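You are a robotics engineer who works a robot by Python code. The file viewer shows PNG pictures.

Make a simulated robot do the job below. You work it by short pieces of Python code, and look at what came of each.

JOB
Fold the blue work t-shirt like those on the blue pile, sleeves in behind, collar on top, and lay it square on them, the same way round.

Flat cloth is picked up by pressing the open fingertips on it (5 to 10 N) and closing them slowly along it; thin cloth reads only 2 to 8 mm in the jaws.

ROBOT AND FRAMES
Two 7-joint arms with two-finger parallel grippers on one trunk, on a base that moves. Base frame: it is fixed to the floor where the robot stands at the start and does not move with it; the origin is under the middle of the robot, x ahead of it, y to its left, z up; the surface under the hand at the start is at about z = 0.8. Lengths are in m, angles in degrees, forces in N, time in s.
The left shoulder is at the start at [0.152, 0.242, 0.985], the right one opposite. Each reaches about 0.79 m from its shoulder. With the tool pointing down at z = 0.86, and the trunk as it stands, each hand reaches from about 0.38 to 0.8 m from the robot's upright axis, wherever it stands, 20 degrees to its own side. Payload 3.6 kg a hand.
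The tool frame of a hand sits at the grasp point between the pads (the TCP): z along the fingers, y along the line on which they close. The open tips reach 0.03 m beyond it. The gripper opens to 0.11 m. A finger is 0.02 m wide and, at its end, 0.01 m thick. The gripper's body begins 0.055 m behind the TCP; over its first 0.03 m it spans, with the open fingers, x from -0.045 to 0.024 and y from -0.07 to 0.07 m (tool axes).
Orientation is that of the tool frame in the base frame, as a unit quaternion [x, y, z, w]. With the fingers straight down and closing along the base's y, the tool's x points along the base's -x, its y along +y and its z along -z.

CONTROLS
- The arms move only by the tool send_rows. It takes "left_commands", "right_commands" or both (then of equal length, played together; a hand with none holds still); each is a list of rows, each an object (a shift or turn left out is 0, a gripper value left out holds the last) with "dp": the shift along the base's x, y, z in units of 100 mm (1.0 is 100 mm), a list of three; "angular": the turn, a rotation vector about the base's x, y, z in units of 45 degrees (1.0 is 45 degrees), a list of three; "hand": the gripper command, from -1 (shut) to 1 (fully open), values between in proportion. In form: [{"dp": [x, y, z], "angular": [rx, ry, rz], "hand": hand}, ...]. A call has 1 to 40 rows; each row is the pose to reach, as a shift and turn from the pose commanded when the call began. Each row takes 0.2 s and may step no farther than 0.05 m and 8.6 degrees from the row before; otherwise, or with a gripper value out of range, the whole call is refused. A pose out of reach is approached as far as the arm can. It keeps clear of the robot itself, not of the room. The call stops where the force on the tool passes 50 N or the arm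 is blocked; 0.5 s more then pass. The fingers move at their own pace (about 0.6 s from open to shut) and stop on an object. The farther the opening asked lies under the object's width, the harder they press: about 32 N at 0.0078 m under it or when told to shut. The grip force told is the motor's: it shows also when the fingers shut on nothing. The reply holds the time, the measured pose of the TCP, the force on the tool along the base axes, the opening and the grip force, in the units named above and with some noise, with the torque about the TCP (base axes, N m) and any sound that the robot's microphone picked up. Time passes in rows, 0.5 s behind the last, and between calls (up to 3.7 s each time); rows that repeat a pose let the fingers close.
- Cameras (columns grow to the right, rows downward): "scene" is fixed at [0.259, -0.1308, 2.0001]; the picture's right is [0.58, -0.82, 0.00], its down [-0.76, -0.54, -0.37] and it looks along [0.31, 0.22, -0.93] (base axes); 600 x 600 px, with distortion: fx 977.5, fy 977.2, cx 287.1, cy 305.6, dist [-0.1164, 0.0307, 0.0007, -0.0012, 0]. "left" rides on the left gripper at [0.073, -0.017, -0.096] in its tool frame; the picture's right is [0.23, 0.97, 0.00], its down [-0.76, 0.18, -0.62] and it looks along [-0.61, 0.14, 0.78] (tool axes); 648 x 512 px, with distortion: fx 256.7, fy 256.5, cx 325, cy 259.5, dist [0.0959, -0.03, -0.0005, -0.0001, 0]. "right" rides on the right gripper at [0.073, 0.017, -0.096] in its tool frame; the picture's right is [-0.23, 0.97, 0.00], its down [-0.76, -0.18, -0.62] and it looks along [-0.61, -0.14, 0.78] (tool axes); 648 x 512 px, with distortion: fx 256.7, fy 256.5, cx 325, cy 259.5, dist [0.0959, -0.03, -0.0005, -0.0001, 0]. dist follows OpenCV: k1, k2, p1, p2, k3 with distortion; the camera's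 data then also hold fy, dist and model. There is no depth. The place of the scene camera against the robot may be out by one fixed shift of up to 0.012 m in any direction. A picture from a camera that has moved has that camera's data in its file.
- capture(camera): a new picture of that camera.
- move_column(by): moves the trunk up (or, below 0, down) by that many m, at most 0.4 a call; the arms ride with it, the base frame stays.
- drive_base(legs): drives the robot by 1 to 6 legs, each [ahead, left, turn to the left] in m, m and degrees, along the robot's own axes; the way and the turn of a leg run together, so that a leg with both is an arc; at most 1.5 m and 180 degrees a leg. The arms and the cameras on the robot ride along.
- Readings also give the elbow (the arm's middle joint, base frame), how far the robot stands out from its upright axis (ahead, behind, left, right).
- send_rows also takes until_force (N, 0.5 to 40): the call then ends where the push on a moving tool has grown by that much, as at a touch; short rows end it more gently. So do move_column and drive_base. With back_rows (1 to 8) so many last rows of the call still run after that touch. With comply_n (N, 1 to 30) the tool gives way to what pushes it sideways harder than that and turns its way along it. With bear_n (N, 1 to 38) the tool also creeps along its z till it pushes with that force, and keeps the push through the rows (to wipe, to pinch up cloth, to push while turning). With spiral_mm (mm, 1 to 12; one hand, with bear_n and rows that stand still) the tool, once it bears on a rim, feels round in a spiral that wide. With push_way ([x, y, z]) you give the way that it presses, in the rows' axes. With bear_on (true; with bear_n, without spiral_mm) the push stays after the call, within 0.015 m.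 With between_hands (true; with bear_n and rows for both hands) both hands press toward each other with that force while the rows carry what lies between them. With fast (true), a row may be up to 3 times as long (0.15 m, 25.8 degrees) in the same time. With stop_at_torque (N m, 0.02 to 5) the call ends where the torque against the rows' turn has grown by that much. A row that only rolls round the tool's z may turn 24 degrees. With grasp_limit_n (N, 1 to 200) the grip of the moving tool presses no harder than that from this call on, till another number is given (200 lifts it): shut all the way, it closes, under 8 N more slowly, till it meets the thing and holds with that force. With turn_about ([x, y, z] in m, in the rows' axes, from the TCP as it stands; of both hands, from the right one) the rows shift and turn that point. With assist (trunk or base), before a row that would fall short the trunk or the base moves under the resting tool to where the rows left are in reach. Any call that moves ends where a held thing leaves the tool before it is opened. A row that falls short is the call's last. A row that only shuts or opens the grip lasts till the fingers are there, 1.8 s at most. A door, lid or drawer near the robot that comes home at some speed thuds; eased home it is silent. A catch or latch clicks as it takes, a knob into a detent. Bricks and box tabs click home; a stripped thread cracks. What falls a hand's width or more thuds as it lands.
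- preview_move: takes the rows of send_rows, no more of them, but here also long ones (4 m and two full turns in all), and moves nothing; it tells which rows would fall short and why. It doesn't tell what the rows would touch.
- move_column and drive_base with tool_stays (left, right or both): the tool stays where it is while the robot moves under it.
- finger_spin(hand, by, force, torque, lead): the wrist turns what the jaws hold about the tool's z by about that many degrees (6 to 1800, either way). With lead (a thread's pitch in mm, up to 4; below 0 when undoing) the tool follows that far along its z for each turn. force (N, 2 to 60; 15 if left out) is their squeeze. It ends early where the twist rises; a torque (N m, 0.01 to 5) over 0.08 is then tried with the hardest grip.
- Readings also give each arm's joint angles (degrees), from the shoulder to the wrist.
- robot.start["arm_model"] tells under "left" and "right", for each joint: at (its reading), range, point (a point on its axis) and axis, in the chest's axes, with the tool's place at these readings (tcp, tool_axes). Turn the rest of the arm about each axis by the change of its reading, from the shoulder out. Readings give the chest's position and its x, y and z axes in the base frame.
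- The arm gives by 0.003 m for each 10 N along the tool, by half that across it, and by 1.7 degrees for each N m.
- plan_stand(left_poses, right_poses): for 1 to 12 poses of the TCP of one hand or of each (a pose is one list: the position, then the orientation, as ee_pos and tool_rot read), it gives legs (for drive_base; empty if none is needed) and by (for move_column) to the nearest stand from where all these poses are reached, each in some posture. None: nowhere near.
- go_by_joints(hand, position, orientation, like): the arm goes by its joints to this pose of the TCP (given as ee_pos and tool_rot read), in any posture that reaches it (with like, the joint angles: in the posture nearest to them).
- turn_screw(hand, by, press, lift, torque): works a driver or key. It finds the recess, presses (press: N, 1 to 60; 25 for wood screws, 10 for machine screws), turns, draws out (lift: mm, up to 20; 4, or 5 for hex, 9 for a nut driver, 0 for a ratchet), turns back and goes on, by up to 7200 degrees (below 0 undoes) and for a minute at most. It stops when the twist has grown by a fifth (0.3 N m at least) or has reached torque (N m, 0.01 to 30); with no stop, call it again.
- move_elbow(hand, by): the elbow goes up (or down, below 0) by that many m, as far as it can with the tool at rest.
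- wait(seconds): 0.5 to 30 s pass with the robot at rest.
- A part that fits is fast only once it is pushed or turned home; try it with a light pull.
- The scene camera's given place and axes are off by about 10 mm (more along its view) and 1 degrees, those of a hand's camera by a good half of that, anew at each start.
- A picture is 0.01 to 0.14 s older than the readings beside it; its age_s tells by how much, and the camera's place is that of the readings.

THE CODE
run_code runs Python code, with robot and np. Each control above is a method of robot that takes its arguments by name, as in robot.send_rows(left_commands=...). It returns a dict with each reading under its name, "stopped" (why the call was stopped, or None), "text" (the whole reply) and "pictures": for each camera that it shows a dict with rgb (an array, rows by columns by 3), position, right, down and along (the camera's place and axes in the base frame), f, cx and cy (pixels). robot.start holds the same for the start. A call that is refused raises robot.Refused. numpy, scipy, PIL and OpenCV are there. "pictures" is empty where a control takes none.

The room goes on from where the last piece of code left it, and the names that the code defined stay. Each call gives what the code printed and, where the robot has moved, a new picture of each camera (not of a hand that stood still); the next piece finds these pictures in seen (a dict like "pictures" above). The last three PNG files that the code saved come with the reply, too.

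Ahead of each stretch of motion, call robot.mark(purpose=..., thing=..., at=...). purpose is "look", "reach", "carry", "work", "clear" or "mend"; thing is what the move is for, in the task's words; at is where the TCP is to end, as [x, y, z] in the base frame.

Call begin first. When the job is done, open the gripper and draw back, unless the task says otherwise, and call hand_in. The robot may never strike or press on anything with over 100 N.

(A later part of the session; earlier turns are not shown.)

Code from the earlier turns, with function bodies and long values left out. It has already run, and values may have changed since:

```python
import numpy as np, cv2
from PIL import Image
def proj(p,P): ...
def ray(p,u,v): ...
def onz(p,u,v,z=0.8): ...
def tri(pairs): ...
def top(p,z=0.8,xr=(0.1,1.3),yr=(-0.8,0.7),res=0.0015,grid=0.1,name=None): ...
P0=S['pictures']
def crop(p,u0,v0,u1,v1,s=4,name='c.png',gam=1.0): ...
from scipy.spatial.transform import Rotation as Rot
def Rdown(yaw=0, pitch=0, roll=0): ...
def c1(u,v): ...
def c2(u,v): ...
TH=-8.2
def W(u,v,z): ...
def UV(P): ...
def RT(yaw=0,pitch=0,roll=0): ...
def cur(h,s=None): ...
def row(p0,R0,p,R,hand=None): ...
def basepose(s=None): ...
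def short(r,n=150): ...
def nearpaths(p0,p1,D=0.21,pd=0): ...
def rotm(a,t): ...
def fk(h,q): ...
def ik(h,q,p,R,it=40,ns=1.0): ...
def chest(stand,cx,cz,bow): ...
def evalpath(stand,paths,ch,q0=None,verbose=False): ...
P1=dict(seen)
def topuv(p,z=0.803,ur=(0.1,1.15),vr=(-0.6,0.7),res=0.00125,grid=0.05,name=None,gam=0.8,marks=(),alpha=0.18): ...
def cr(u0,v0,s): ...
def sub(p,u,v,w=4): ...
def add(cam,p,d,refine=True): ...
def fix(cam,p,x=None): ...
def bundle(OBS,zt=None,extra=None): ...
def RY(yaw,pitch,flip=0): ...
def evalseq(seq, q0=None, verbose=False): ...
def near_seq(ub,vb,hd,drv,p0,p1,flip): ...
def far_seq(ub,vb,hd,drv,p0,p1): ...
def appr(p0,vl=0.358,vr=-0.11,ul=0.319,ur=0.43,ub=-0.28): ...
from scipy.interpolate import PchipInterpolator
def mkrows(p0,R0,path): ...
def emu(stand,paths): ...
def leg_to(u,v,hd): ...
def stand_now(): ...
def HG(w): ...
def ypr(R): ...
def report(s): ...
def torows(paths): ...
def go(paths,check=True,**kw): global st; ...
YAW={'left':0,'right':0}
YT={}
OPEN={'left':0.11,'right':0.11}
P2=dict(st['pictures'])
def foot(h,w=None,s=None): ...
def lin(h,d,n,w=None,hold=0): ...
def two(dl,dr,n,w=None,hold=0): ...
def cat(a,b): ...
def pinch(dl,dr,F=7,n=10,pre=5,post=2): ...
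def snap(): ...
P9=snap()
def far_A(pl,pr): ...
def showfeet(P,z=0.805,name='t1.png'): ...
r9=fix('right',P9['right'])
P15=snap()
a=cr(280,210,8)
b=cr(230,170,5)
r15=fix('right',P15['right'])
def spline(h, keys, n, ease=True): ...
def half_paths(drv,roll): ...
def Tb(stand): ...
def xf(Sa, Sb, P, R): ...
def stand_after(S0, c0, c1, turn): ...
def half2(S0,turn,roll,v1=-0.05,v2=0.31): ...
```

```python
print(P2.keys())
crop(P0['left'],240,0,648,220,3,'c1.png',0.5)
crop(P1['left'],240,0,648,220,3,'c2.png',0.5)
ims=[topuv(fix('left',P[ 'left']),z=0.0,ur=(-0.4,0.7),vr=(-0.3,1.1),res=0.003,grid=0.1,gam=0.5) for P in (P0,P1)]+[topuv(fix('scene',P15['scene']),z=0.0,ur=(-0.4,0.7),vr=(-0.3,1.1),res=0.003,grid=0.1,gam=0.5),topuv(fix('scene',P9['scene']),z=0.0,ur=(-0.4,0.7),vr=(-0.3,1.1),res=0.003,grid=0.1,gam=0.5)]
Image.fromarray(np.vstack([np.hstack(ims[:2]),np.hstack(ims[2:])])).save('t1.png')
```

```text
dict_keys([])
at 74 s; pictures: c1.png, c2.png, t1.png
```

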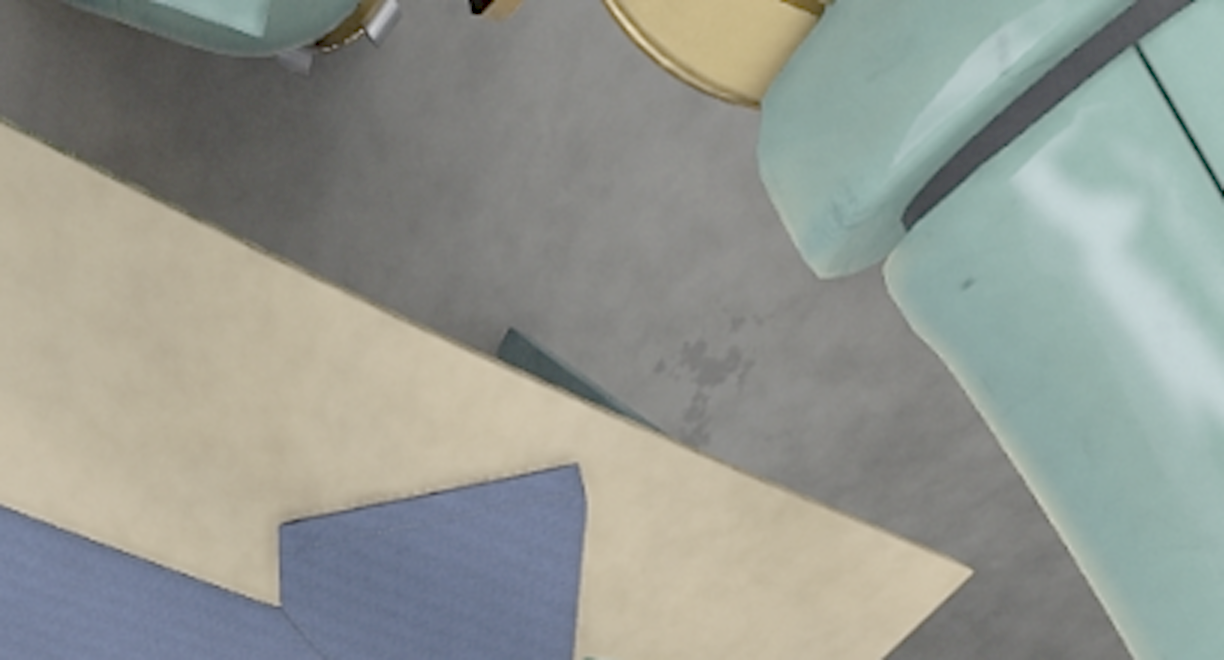

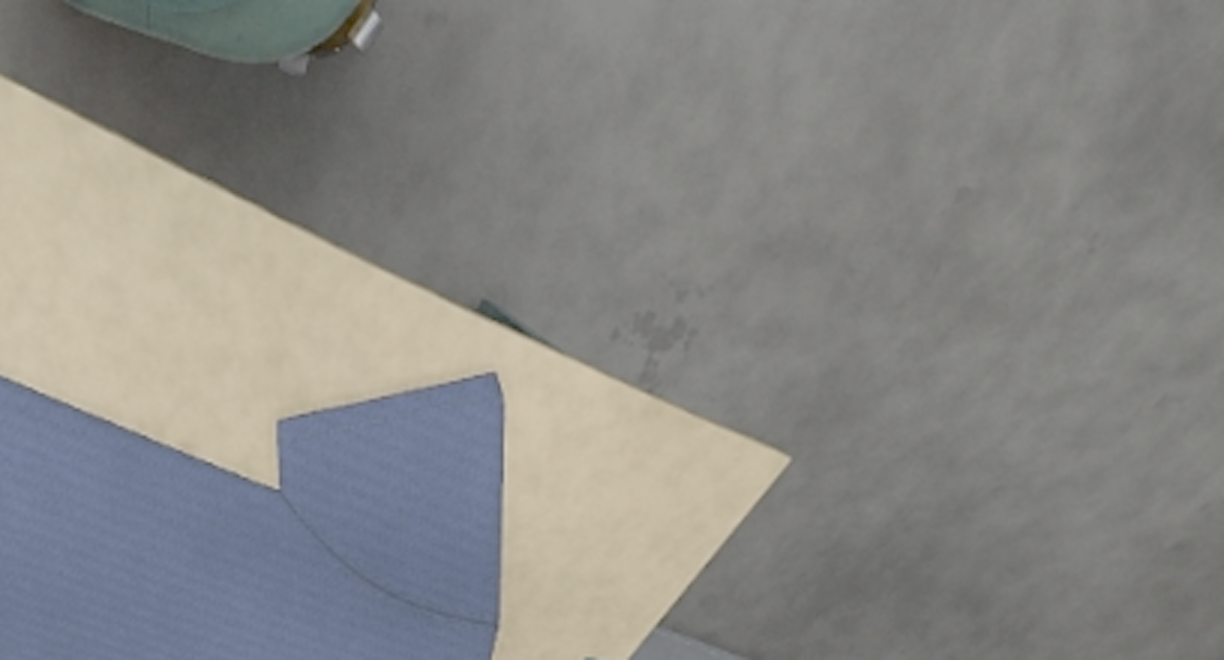

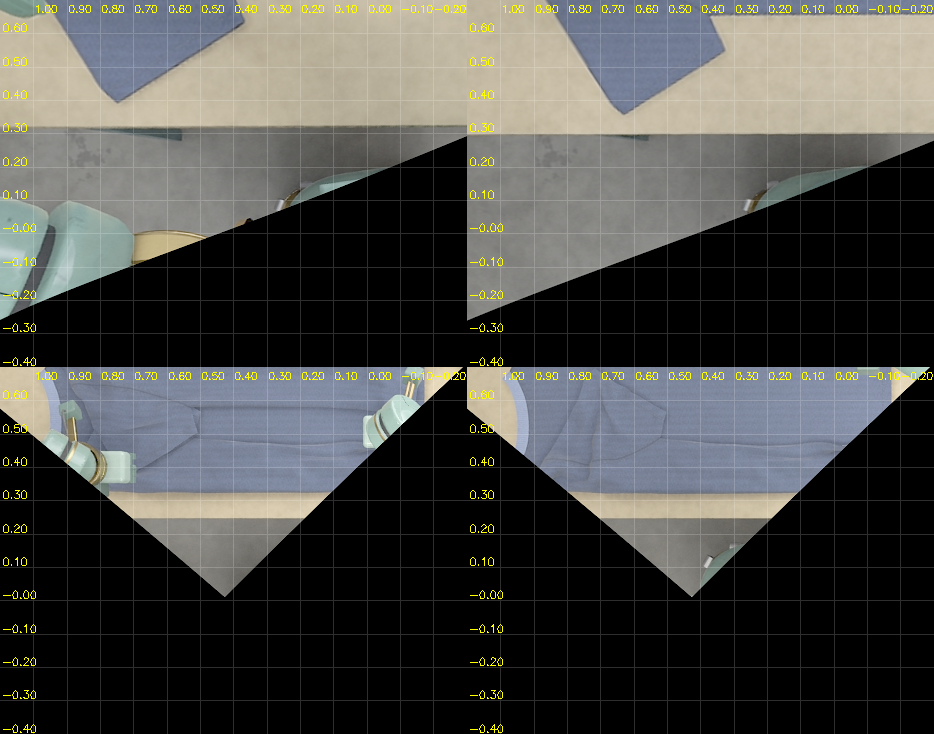

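```python
robot.mark(purpose='mend',thing='turned-up hem corner of the near flap',at=list(W(0.41,-0.13,0.92)))
paths={'left':spline('left',[(0.4,0.30,0.34,0.95,180,0,0.03),(1,0.26,0.2,0.99,180,0,0.04)],22,False),
       'right':spline('right',[(0.25,0.335,-0.088,0.898,-180,0,0.012),(0.4,0.32,-0.084,0.865,-180,0,0.012),(0.48,0.33,-0.087,0.854,-180,0,0.012),(0.8,0.41,-0.125,0.852,-180,0,0.012),(1,0.42,-0.128,0.925,-180,0,0.04)],22,False)}
go(paths);P16=snap()
topuv(fix('right',P16['right']),z=0.81,ur=(0.26,0.6),vr=(-0.2,0.1),res=0.0004,grid=0.02,name='t1.png',gam=0.7);
```

```text
t 79.4 stopped None stand [-0.104  0.122 -0.6  ]
left [0.2595 0.2003 0.9904] [179.7   0.2  -0.1] F [0.2, -0.1, 0.0] open 0.0389 grip 0.1 q [95.5, 29.5, -88.3, 124.4, -128.3, 111.9, 58.6] elb [0.26 0.49 1.17]
right [ 0.4192 -0.1281  0.9256] [179.8  -0.1  -0. ] F [-0.1, 0.1, 0.0] open 0.0398 grip 0.1 q [111.8, 39.4, -123.2, 92.3, -101.5, 77.1, 25.5] elb [ 0.22 -0.3   1.23]
  > left joints allow a turn about the tool's z of: [240.0, -140.0]
  > right joints allow a turn about the tool's z of: [150.0, -190.0]
at 79 s; pictures: scene, right, left, t1.png
```

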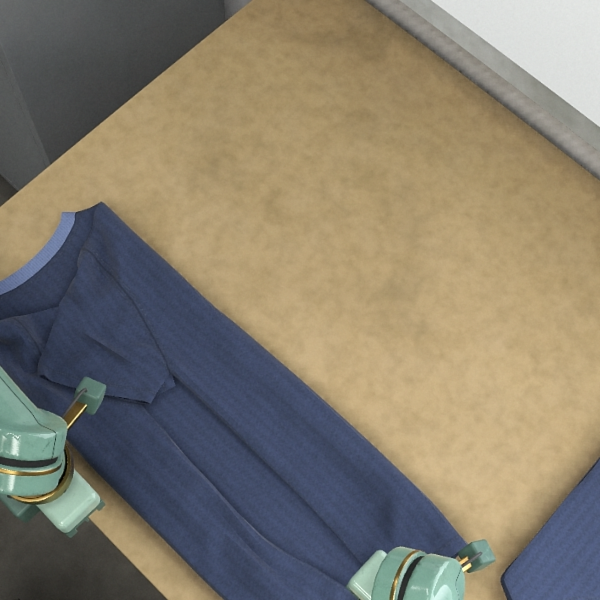

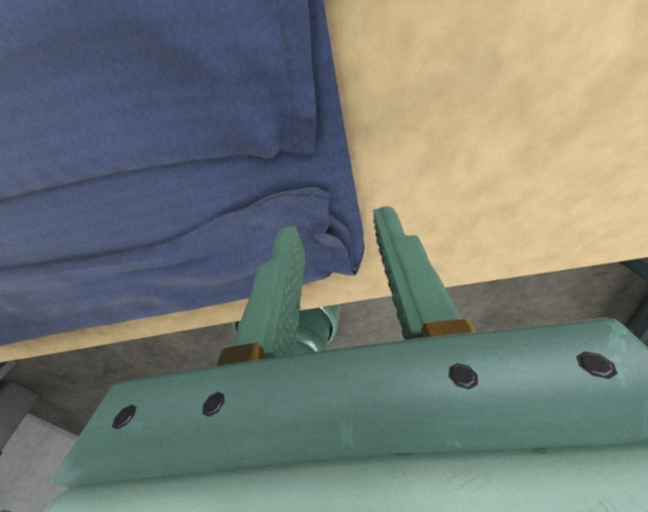

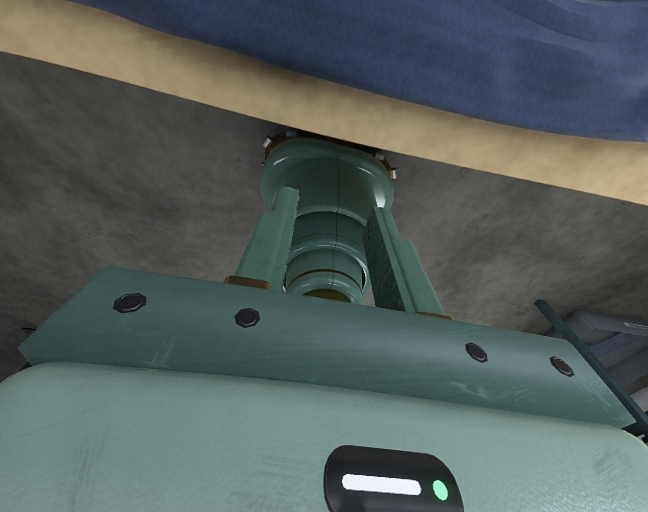

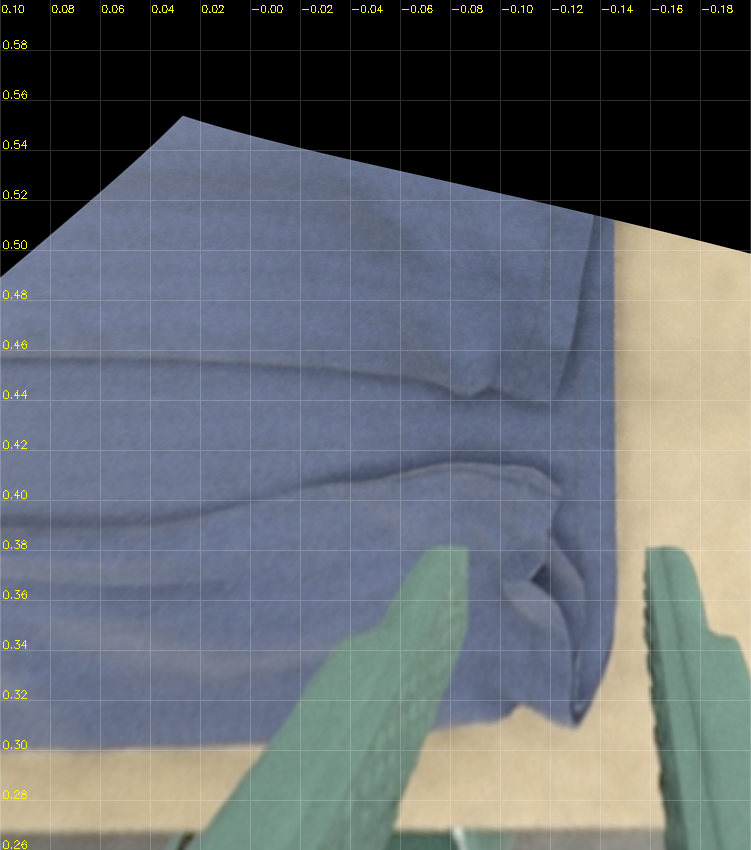

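```python
robot.mark(purpose='reach',thing='hem corners of the t-shirt',at=list(W(0.34,-0.113,0.83)))
st=robot.drive_base(legs=[leg_to(0.04,0.08,0)]);report(st)
assert st['stopped'] is None
paths={'left':spline('left',[(0.6,0.342,-0.06,0.935,180,0,0.04),(1,0.34,-0.111,0.865,180,0,0.04)],12),
       'right':spline('right',[(0.6,0.535,-0.125,0.905,-180,0,0.04),(1,0.527,-0.111,0.872,-180,0,0.04)],12)}
go(paths);P17=snap();showfeet(P17,0.805)
```

```text
t 82.2 stopped None stand [0.039 0.082 0.   ]
left [0.4005 0.1617 0.9901] [-179.8    0.2   -0.1] F [-0.1, -0.1, 0.0] open 0.0389 grip 0.0 q [95.5, 29.6, -88.3, 124.5, -128.3, 111.9, 58.6] elb [0.4  0.45 1.17]
right [ 0.5635 -0.1648  0.9254] [-179.6   -0.     0. ] F [-0.5, 0.1, 0.0] open 0.0398 grip 0.1 q [111.8, 39.4, -123.2, 92.3, -101.5, 77.1, 25.5] elb [ 0.36 -0.34  1.23]
t 84.9 stopped None stand [0.038 0.082 0.   ]
left [ 0.3398 -0.1115  0.8653] [-179.9   -0.2   -0.2] F [0.0, -0.2, 0.0] open 0.0389 grip 0.1 q [79.6, -23.1, -99.4, 76.4, -138.3, 102.0, 70.2] elb [0.37 0.17 1.09]
right [ 0.5268 -0.1106  0.8721] [179.9  -0.    0.1] F [-0.1, 0.2, -0.2] open 0.0398 grip 0.0 q [105.1, 34.6, -122.6, 98.3, -108.2, 71.6, 41.9] elb [ 0.38 -0.32  1.2 ]
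  > left joints allow a turn about the tool's z of: [240.0, -110.0]
  > right joints allow a turn about the tool's z of: [160.0, -210.0]
at 85 s; pictures: scene, right, left, t1.png
```

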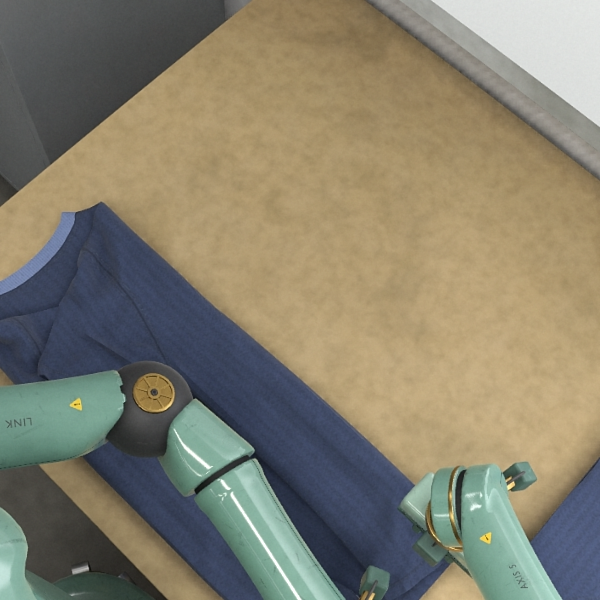

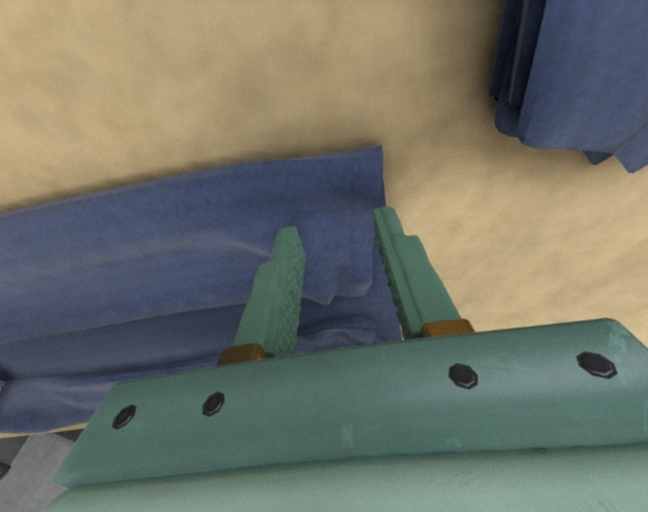

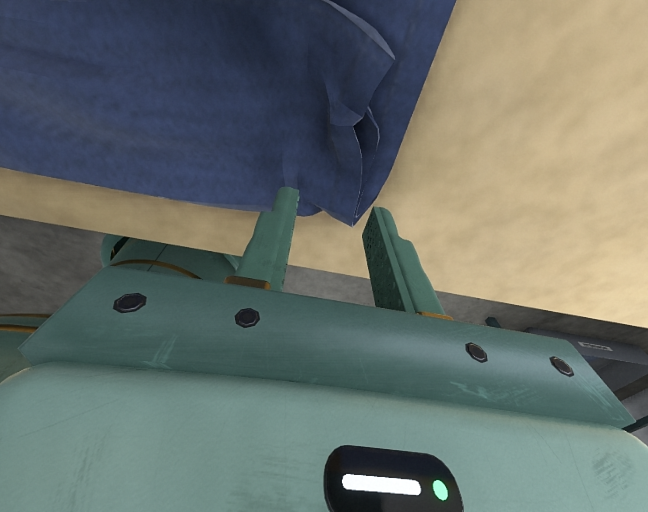

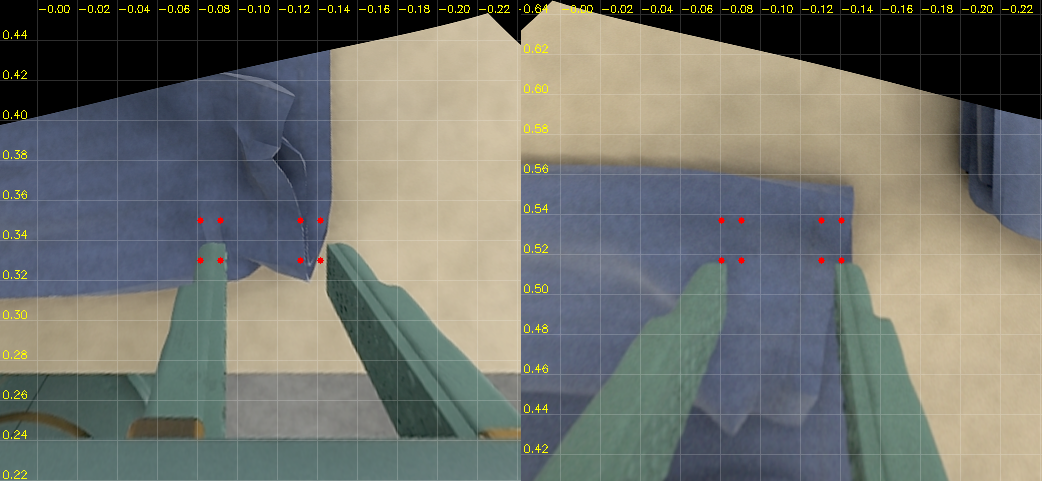

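```python
paths={'left':spline('left',[(0.4,0.344,-0.101,0.85,180,0,0.04),(1,0.344,-0.101,0.826,180,0,0.04)],5,False),
       'right':spline('right',[(0.4,0.527,-0.107,0.857,-180,0,0.04),(1,0.527,-0.107,0.833,-180,0,0.04)],5,False)}
go(paths,until_force=3)
pinch((0,0.016,0),(0,0.016,0),n=7,pre=5,post=3);
```

```text
t 87.3 stopped stopped in row 5 (right hand): the force on the tool changed by as much as was asked; the commanded pose now lies on the row's line, as far along as the tool got stand [0.038 0.082 0.   ]
left [ 0.3433 -0.1005  0.8311] [-179.9    0.2    0.1] F [0.3, -0.2, 1.0] open 0.0389 grip 0.1 q [75.8, -21.0, -101.9, 75.7, -139.5, 98.0, 70.4] elb [0.37 0.18 1.07]
right [ 0.5267 -0.107   0.8385] [179.8  -0.1   0.1] F [-0.3, -0.2, 2.2] open 0.0398 grip 0.0 q [100.5, 32.8, -122.7, 95.1, -110.0, 68.6, 43.4] elb [ 0.39 -0.31  1.18]
  > left joints allow a turn about the tool's z of: [250.0, -110.0]
  > right joints allow a turn about the tool's z of: [160.0, -210.0]
  > stopped in row 5 (right hand): the force on the tool changed by as much as was asked; the commanded pose now lies on the row's line, as far along as the tool got
t 90.7 stopped None stand [0.038 0.082 0.   ]
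left [ 0.3435 -0.0863  0.8295] [-179.8   -0.     0.5] F [-0.6, -2.2, 6.7] open 0.0025 grip 32.3 q [75.9, -17.9, -102.1, 80.0, -140.2, 97.7, 72.1] elb [0.37 0.2  1.07]
right [ 0.5267 -0.0923  0.8372] [179.8  -0.2   0.1] F [0.0, -1.8, 6.4] open 0.0057 grip 4.7 q [99.9, 30.7, -122.1, 94.4, -110.4, 69.0, 45.1] elb [ 0.39 -0.3   1.18]
  > left joints allow a turn about the tool's z of: [250.0, -110.0]
  > right joints allow a turn about the tool's z of: [160.0, -220.0]
at 91 s; pictures: scene, right, left
```

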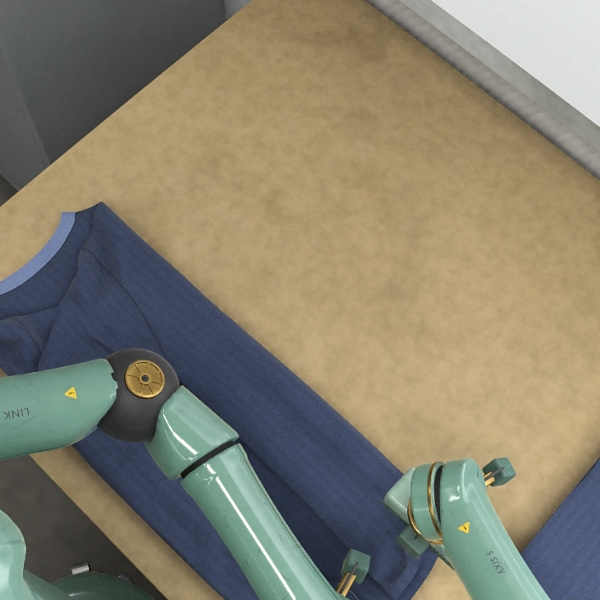

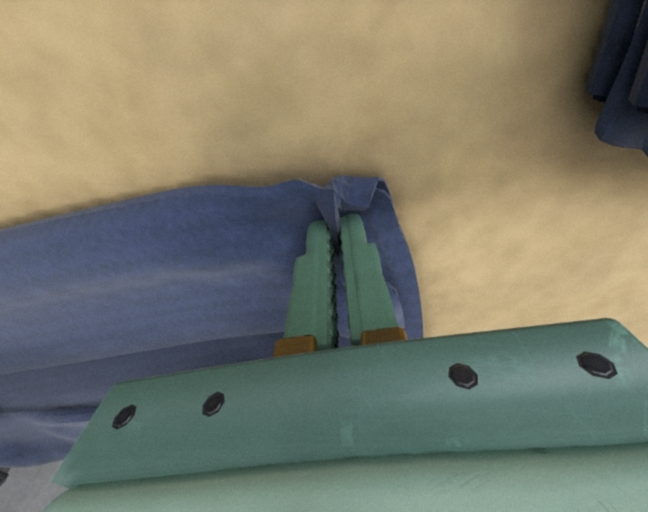

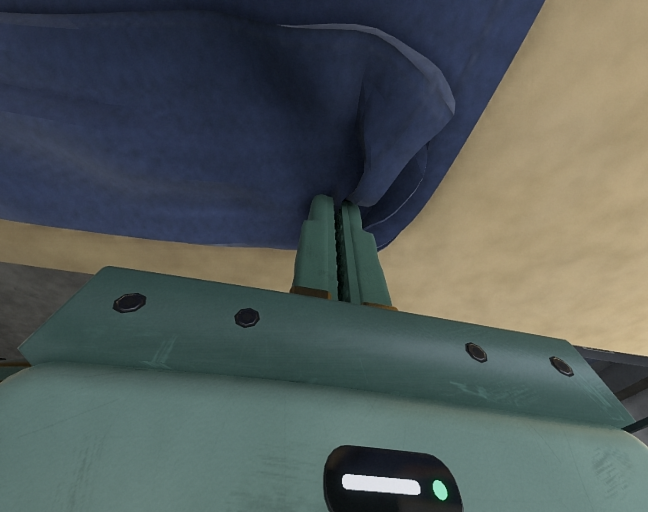

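```python
robot.mark(purpose='work',thing='fold the hem up to the collar',at=list(W(0.343,0.47,0.845)))
paths={'left':spline('left',[(1,0.345,-0.035,0.925,180,0,0,6)],8),
       'right':spline('right',[(1,0.526,-0.041,0.933,-180,0,0,6)],8)}
go(paths);P18=snap()
```

```text
t 93.2 stopped None stand [0.038 0.082 0.   ]
left [ 0.345  -0.0337  0.9218] [-180.     0.1    5.4] F [0.4, -0.3, -0.4] open 0.0023 grip 32.1 q [85.5, -5.0, -93.7, 103.4, -137.1, 103.2, 76.6] elb [0.41 0.27 1.12]
right [ 0.5262 -0.0409  0.9299] [-180.     0.2    5.4] F [-0.6, -0.1, -0.5] open 0.0037 grip 31.3 q [110.9, 22.6, -119.1, 96.4, -106.1, 83.2, 45.4] elb [ 0.4  -0.26  1.24]
  > left joints allow a turn about the tool's z of: [260.0, -110.0]
  > right joints allow a turn about the tool's z of: [130.0, -220.0]
at 93 s; pictures: scene, right, left
```

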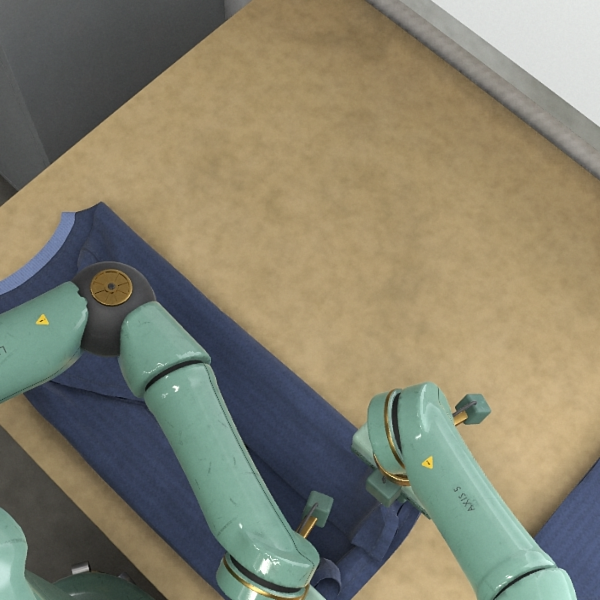

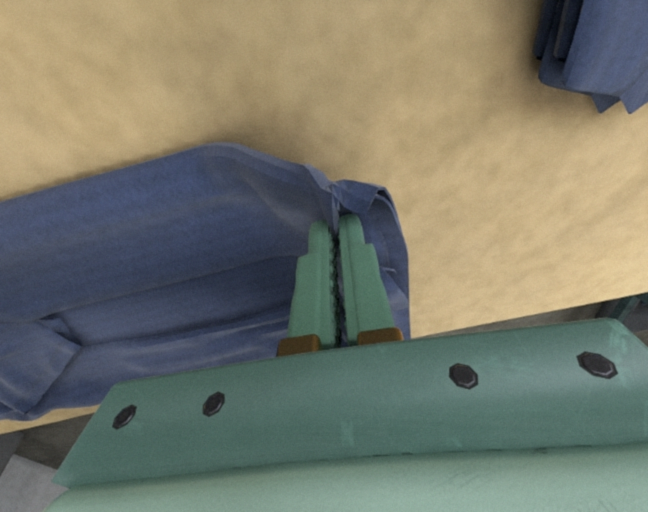

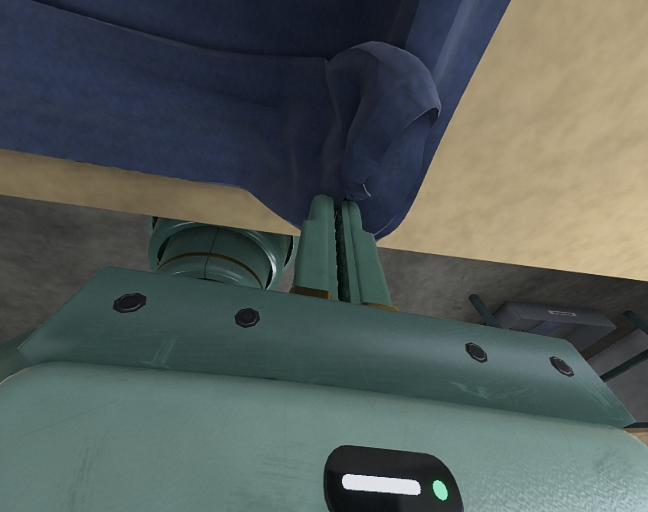

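```python
crop(P18['scene'],260,440,460,600,5,'c1.png',0.6)
crop(P18['left'],200,0,520,260,3,'c2.png',0.55)
crop(P18['right'],180,120,440,360,4,'c3.png',0.65)
```

```text
at 93 s; pictures: c1.png, c2.png, c3.png
```

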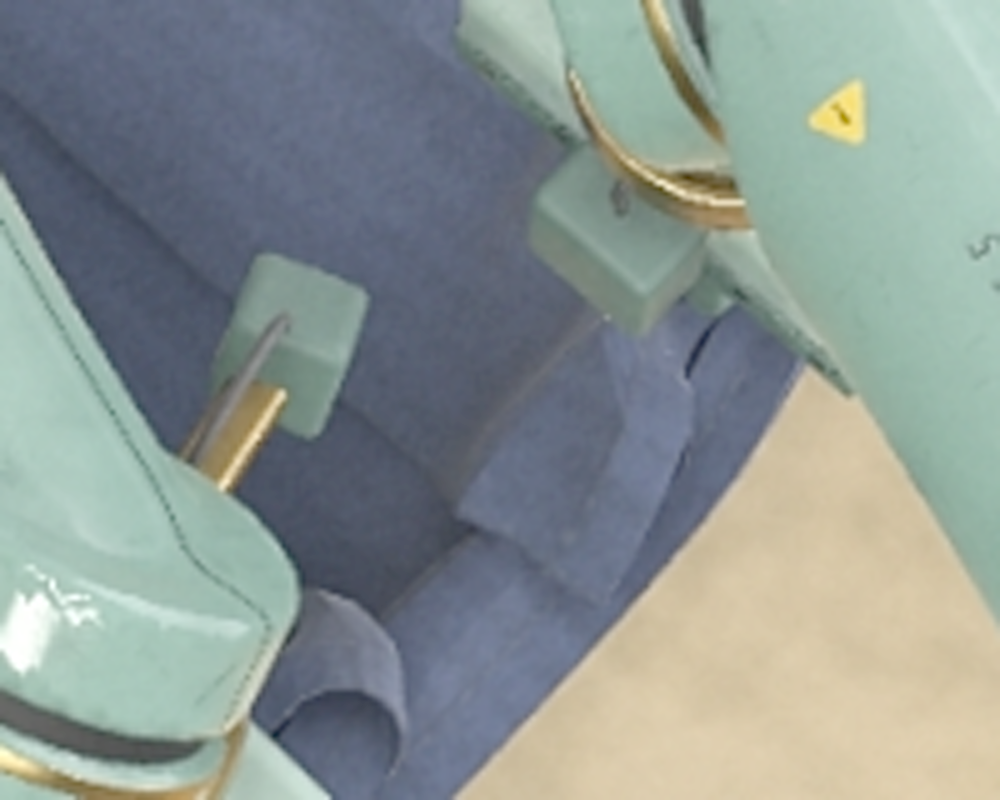

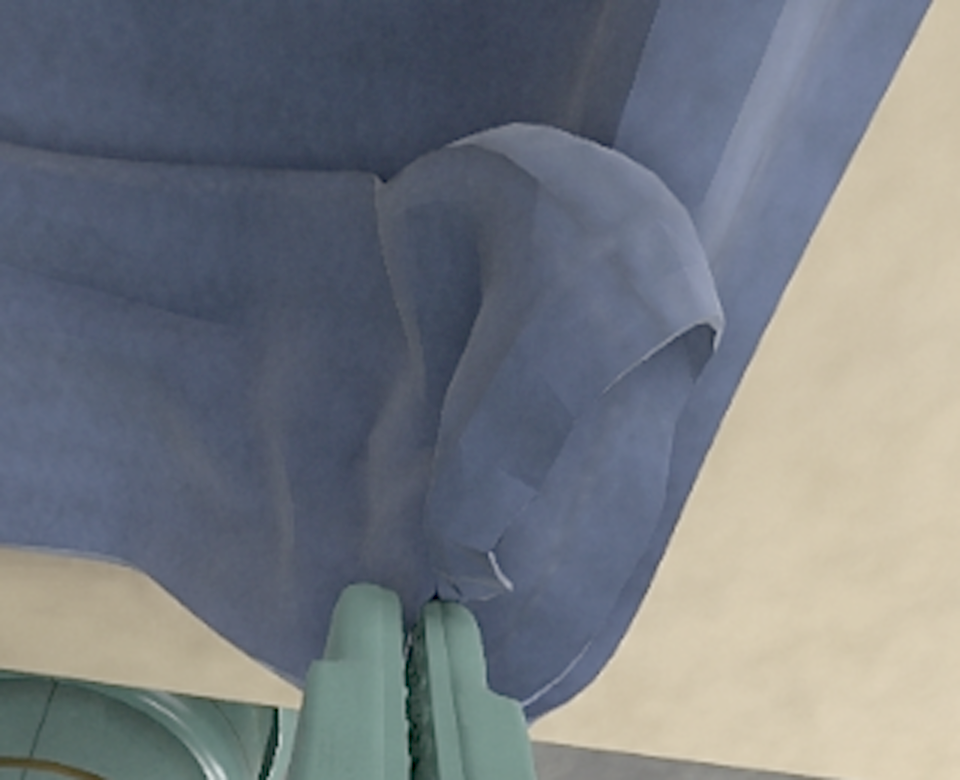

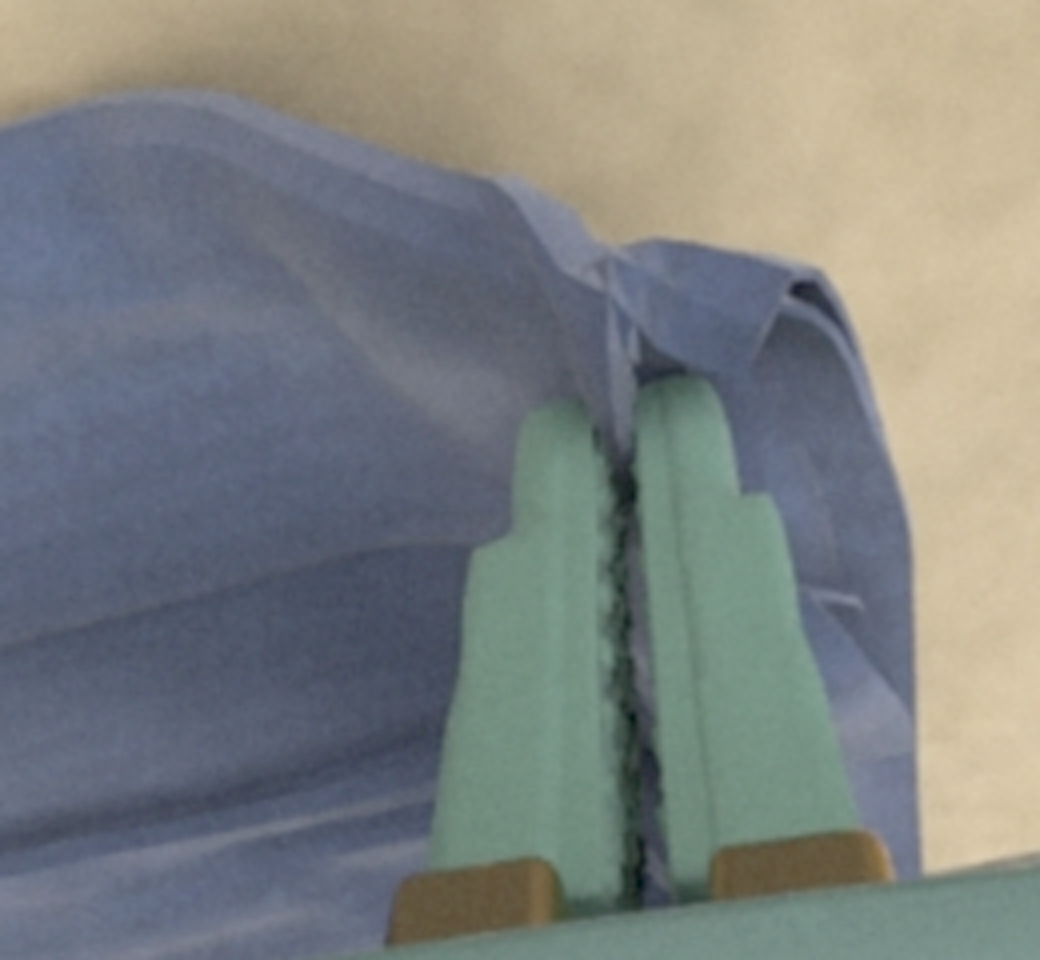

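```python
S0=stand_now();S1=(S0[0],S0[1]+0.365,S0[2])
print(short(emu(S0,{h:[(W(u,-0.038,0.955),RT(180,0,8)),xf(S1,S0,W(u,0.465,0.85),RT(180,0,35))] for h,u in (('left',0.345),('right',0.526))})))
paths={'left':spline('left',[(1,0.345,-0.037,0.948,180,0,0,8)],3),
       'right':spline('right',[(1,0.526,-0.043,0.956,-180,0,0,8)],3)}
go(paths)
st=robot.drive_base(legs=[leg_to(0.038,0.447,0)]);report(st)
P19=snap()
topuv(fix('scene',P19['scene']),z=0.81,ur=(0.25,0.75),vr=(-0.2,0.62),res=0.0008,name='t1.png',gam=0.7);
```

```text
[('l', 'None'), ('r', 'None')]
t 94.2 stopped None stand [0.038 0.082 0.   ]
left [ 0.345  -0.0357  0.9478] [179.6   0.2   8.6] F [-0.1, -0.2, -0.3] open 0.0023 grip 31.5 q [86.8, -3.6, -90.3, 106.0, -135.9, 103.1, 76.7] elb [0.41 0.27 1.12]
right [ 0.5262 -0.0425  0.9562] [179.9   0.1   8.5] F [-0.6, 0.2, -0.4] open 0.0037 grip 32.2 q [114.7, 21.3, -119.4, 96.6, -105.1, 87.6, 43.9] elb [ 0.4  -0.25  1.26]
  > left joints allow a turn about the tool's z of: [260.0, -110.0]
  > right joints allow a turn about the tool's z of: [160.0, -210.0]
t 96.8 stopped None stand [0.034 0.439 0.   ]
left [0.3444 0.3266 0.9476] [179.7   0.2   8.5] F [0.5, -0.3, -0.2] open 0.0023 grip 31.8 q [86.8, -3.6, -90.3, 106.0, -135.9, 103.1, 76.7] elb [0.41 0.64 1.12]
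right [0.5258 0.3206 0.9564] [-180.    -0.     8.4] F [-0.6, 0.0, -0.1] open 0.0037 grip 32.3 q [114.7, 21.3, -119.4, 96.6, -105.1, 87.6, 44.0] elb [0.4  0.11 1.26]
at 97 s; pictures: scene, right, left, t1.png
```

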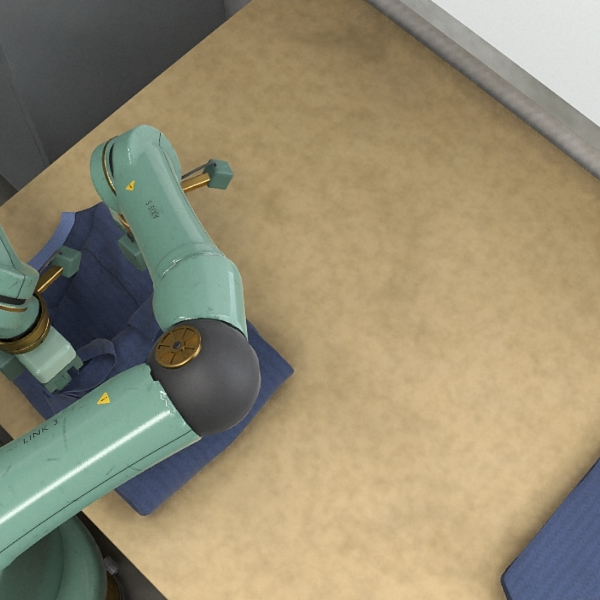

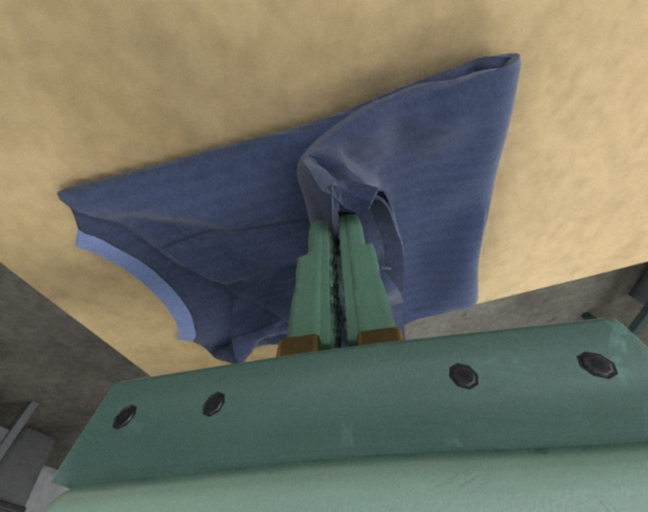

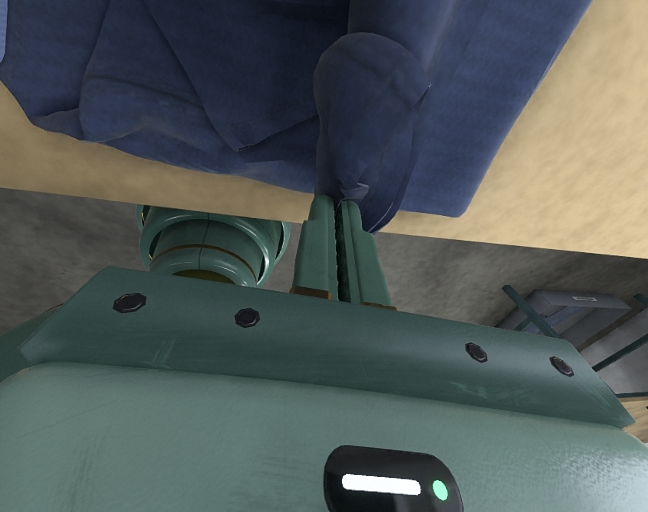

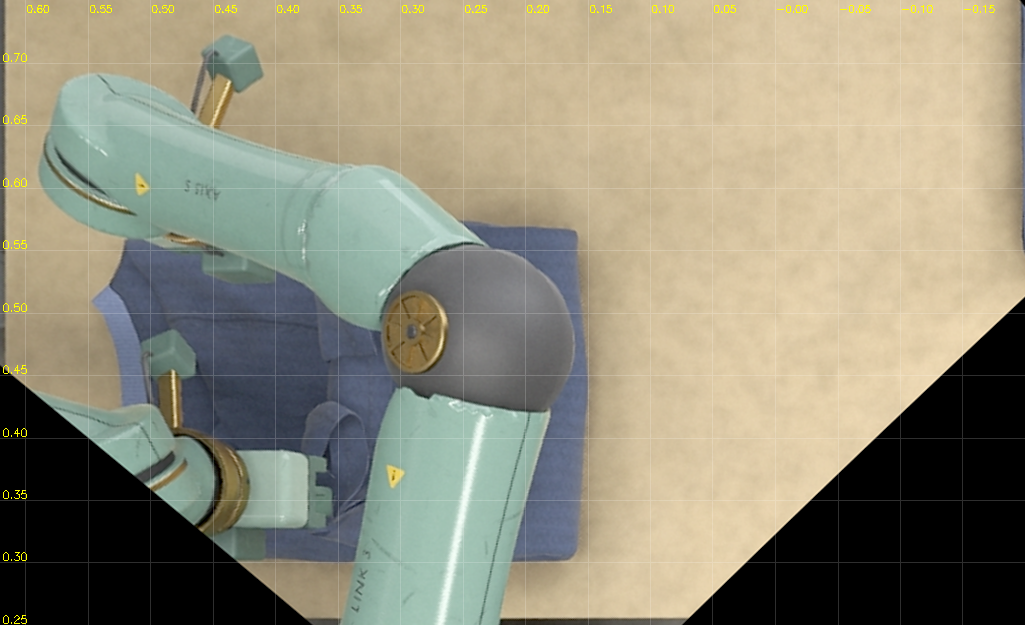

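```python
paths={'left':spline('left',[(1,0.343,0.457,0.848,180,0,0,36)],9),
       'right':spline('right',[(1,0.524,0.451,0.856,-180,0,0,36)],9)}
go(paths);P20=snap()
topuv(fix('scene',P20['scene']),z=0.815,ur=(0.25,0.75),vr=(0.0,0.62),res=0.0007,name='t1.png',gam=0.7);
```

```text
t 99.2 stopped None stand [0.034 0.438 0.   ]
left [0.3429 0.4581 0.8481] [-180.    -0.1   36. ] F [0.2, -0.4, 0.2] open 0.0025 grip 31.9 q [59.6, 38.6, -89.4, 127.5, -144.7, 63.0, 71.5] elb [0.31 0.86 1.02]
right [0.5233 0.4524 0.8556] [-179.8   -0.1   36.4] F [-1.1, -0.9, -0.7] open 0.0037 grip 32.3 q [92.0, -23.2, -128.5, 44.2, -120.8, 115.9, 28.1] elb [0.38 0.35 1.14]
  > left joints allow a turn about the tool's z of: [310.0, -140.0]
  > right joints allow a turn about the tool's z of: [150.0, -200.0]
at 100 s; pictures: scene, right, left, t1.png
```

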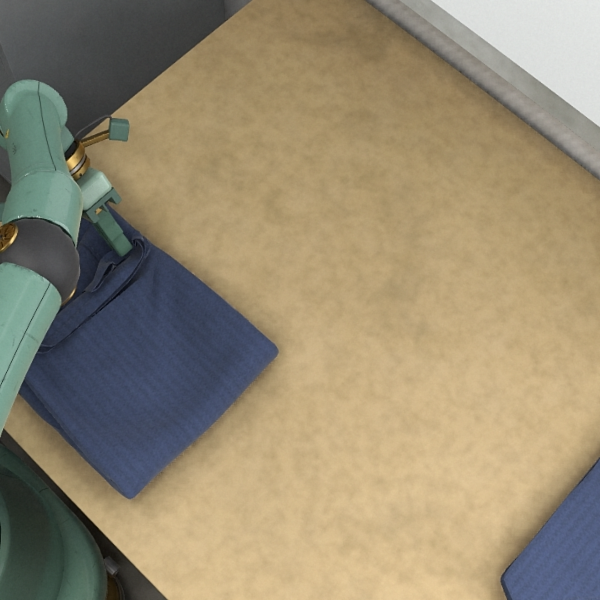

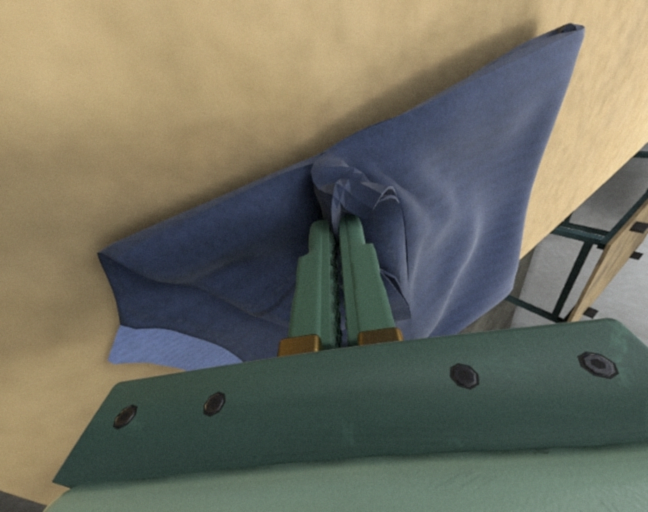

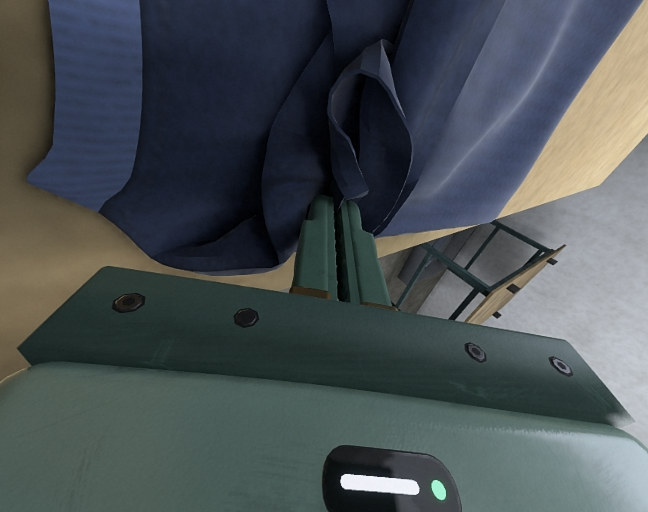

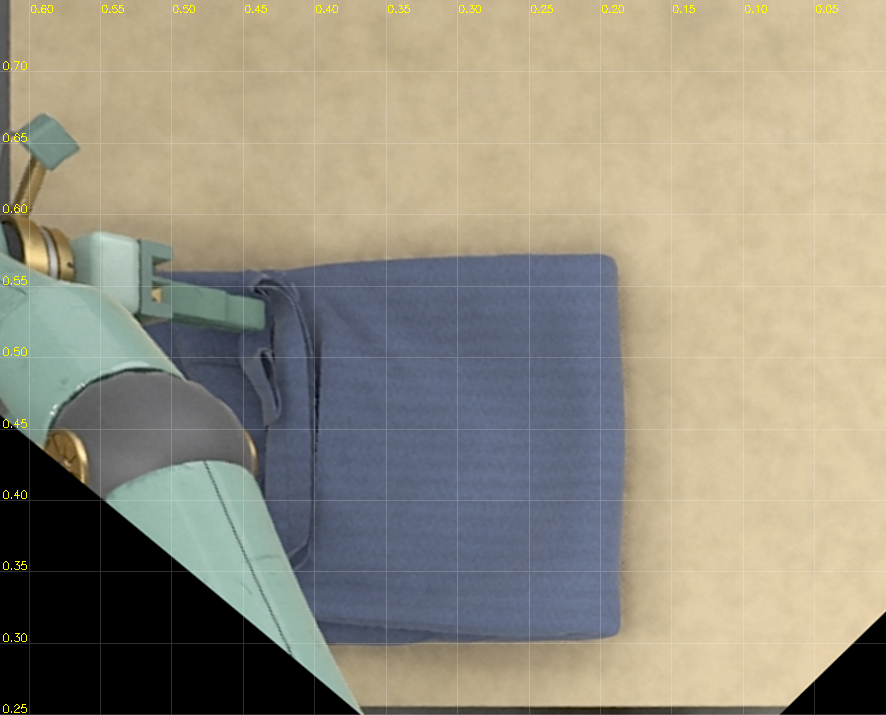

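```python
robot.mark(purpose='clear',thing='hem of the t-shirt',at=list(W(0.343,0.435,0.868)))
d=(0,-0.029*np.cos(np.radians(36)),0.029*np.sin(np.radians(36))+0.003)
go(two(d,d,5,0.06));P21=snap()
topuv(fix('scene',P21['scene']),z=0.815,ur=(0.25,0.75),vr=(0.0,0.62),res=0.0007,name='t1.png',gam=0.7);
```

```text
t 101.2 stopped None stand [0.034 0.438 0.   ]
left [0.3425 0.4339 0.8681] [-179.9    0.    35.9] F [0.1, 0.0, -0.1] open 0.0596 grip 0.0 q [61.7, 33.8, -88.3, 127.8, -145.9, 67.7, 74.4] elb [0.33 0.83 1.02]
right [0.5235 0.4287 0.8765] [-179.7   -0.2   36.1] F [-0.8, -0.3, -0.5] open 0.0596 grip 0.0 q [95.7, -15.5, -122.4, 56.6, -126.4, 118.9, 30.9] elb [0.4  0.31 1.16]
  > left joints allow a turn about the tool's z of: [320.0, -130.0]
  > right joints allow a turn about the tool's z of: [150.0, -200.0]
at 101 s; pictures: scene, right, left, t1.png
```

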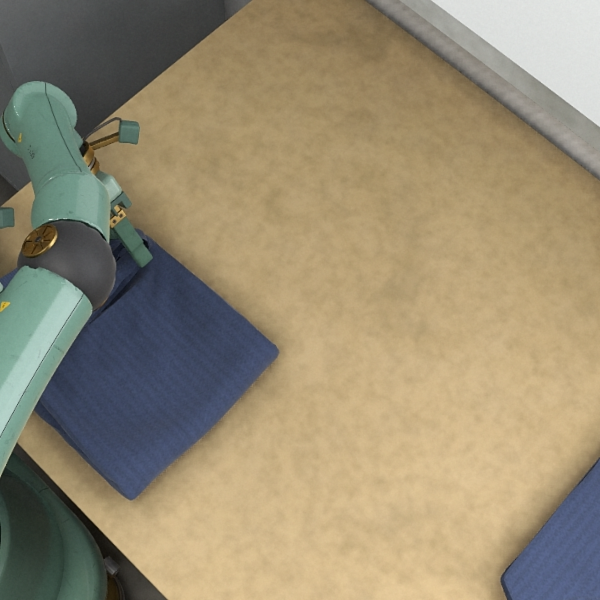

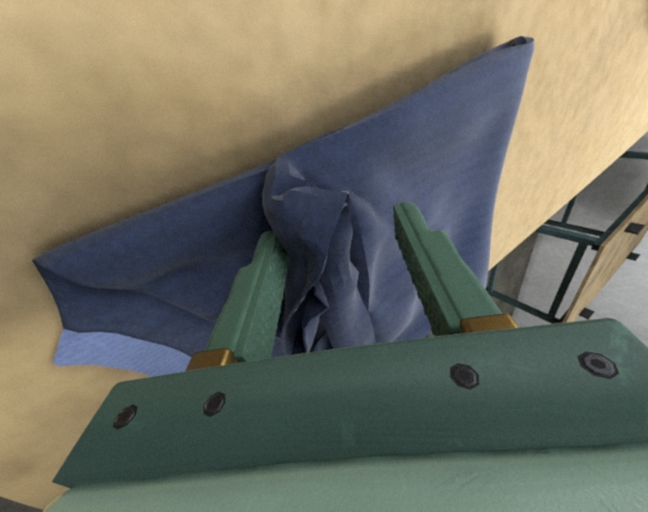

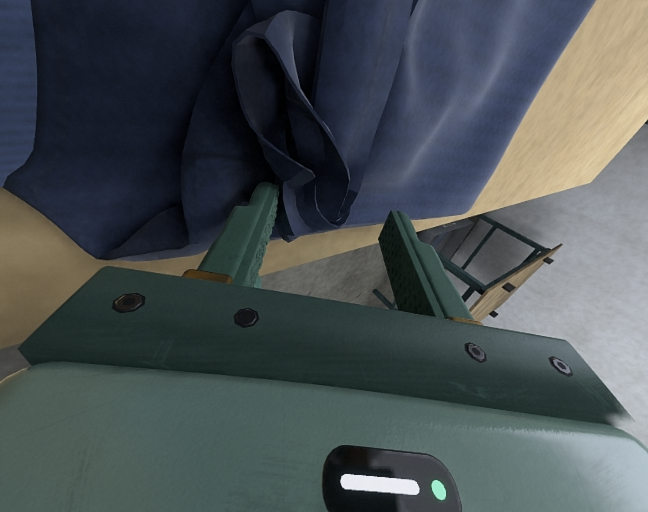

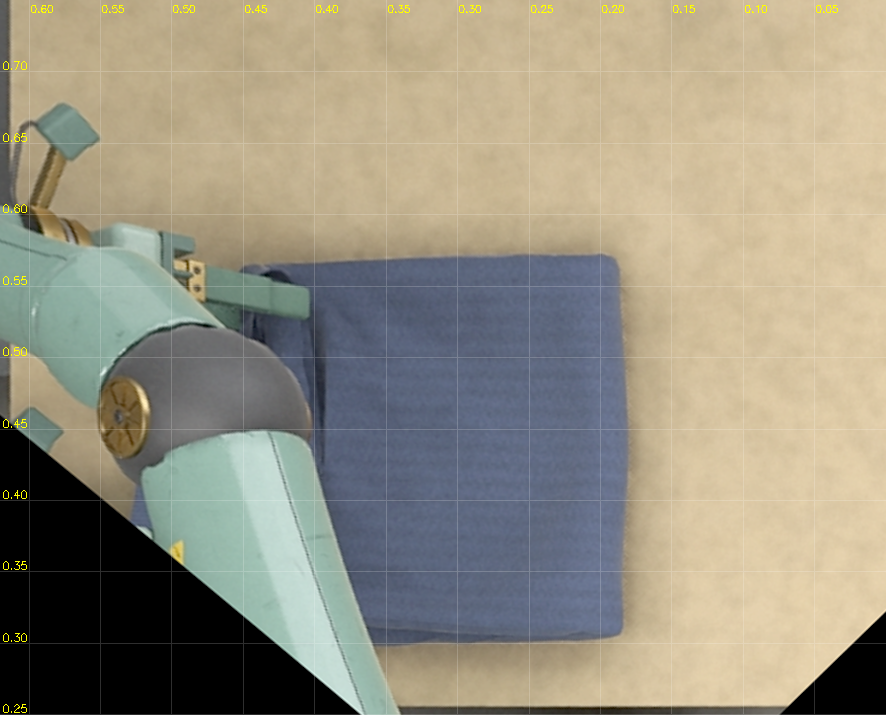

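```python
robot.mark(purpose='work',thing='smooth the hem flat toward the collar',at=list(W(0.343,0.52,0.89)))
paths={'left':spline('left',[(0.33,0.343,0.41,0.851,180,0,0.06,4),(0.8,0.343,0.505,0.85,180,0,0.06,0),(1,0.343,0.52,0.895,180,0,0.06,0)],20,False),
       'right':spline('right',[(0.33,0.524,0.406,0.859,-180,0,0.06,4),(0.8,0.524,0.501,0.858,-180,0,0.06,0),(1,0.524,0.516,0.903,-180,0,0.06,0)],20,False)}
go(paths);P22=snap()
topuv(fix('left',P22['left']),z=0.812,ur=(0.26,0.5),vr=(0.3,0.6),res=0.0004,grid=0.02,name='t1.png',gam=0.6);
topuv(fix('right',P22['right']),z=0.812,ur=(0.26,0.62),vr=(0.15,0.6),res=0.0005,grid=0.02,name='t2.png',gam=0.6);
```

```text
t 106.0 stopped None stand [0.034 0.438 0.   ]
left [0.3431 0.5204 0.8954] [-179.9    0.1    0.5] F [-0.2, -0.2, 0.0] open 0.0596 grip 0.0 q [85.3, 28.0, -99.6, 131.1, -141.5, 103.3, 72.5] elb [0.39 0.81 1.12]
right [0.5242 0.5154 0.9026] [179.8   0.3   0. ] F [-0.5, 0.0, -0.1] open 0.0596 grip 0.1 q [91.4, -3.9, -98.4, 68.6, -122.5, 96.1, 44.5] elb [0.42 0.25 1.14]
  > left joints allow a turn about the tool's z of: [280.0, -120.0]
  > right joints allow a turn about the tool's z of: [140.0, -220.0]
at 106 s; pictures: scene, right, left, t1.png, t2.png
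```

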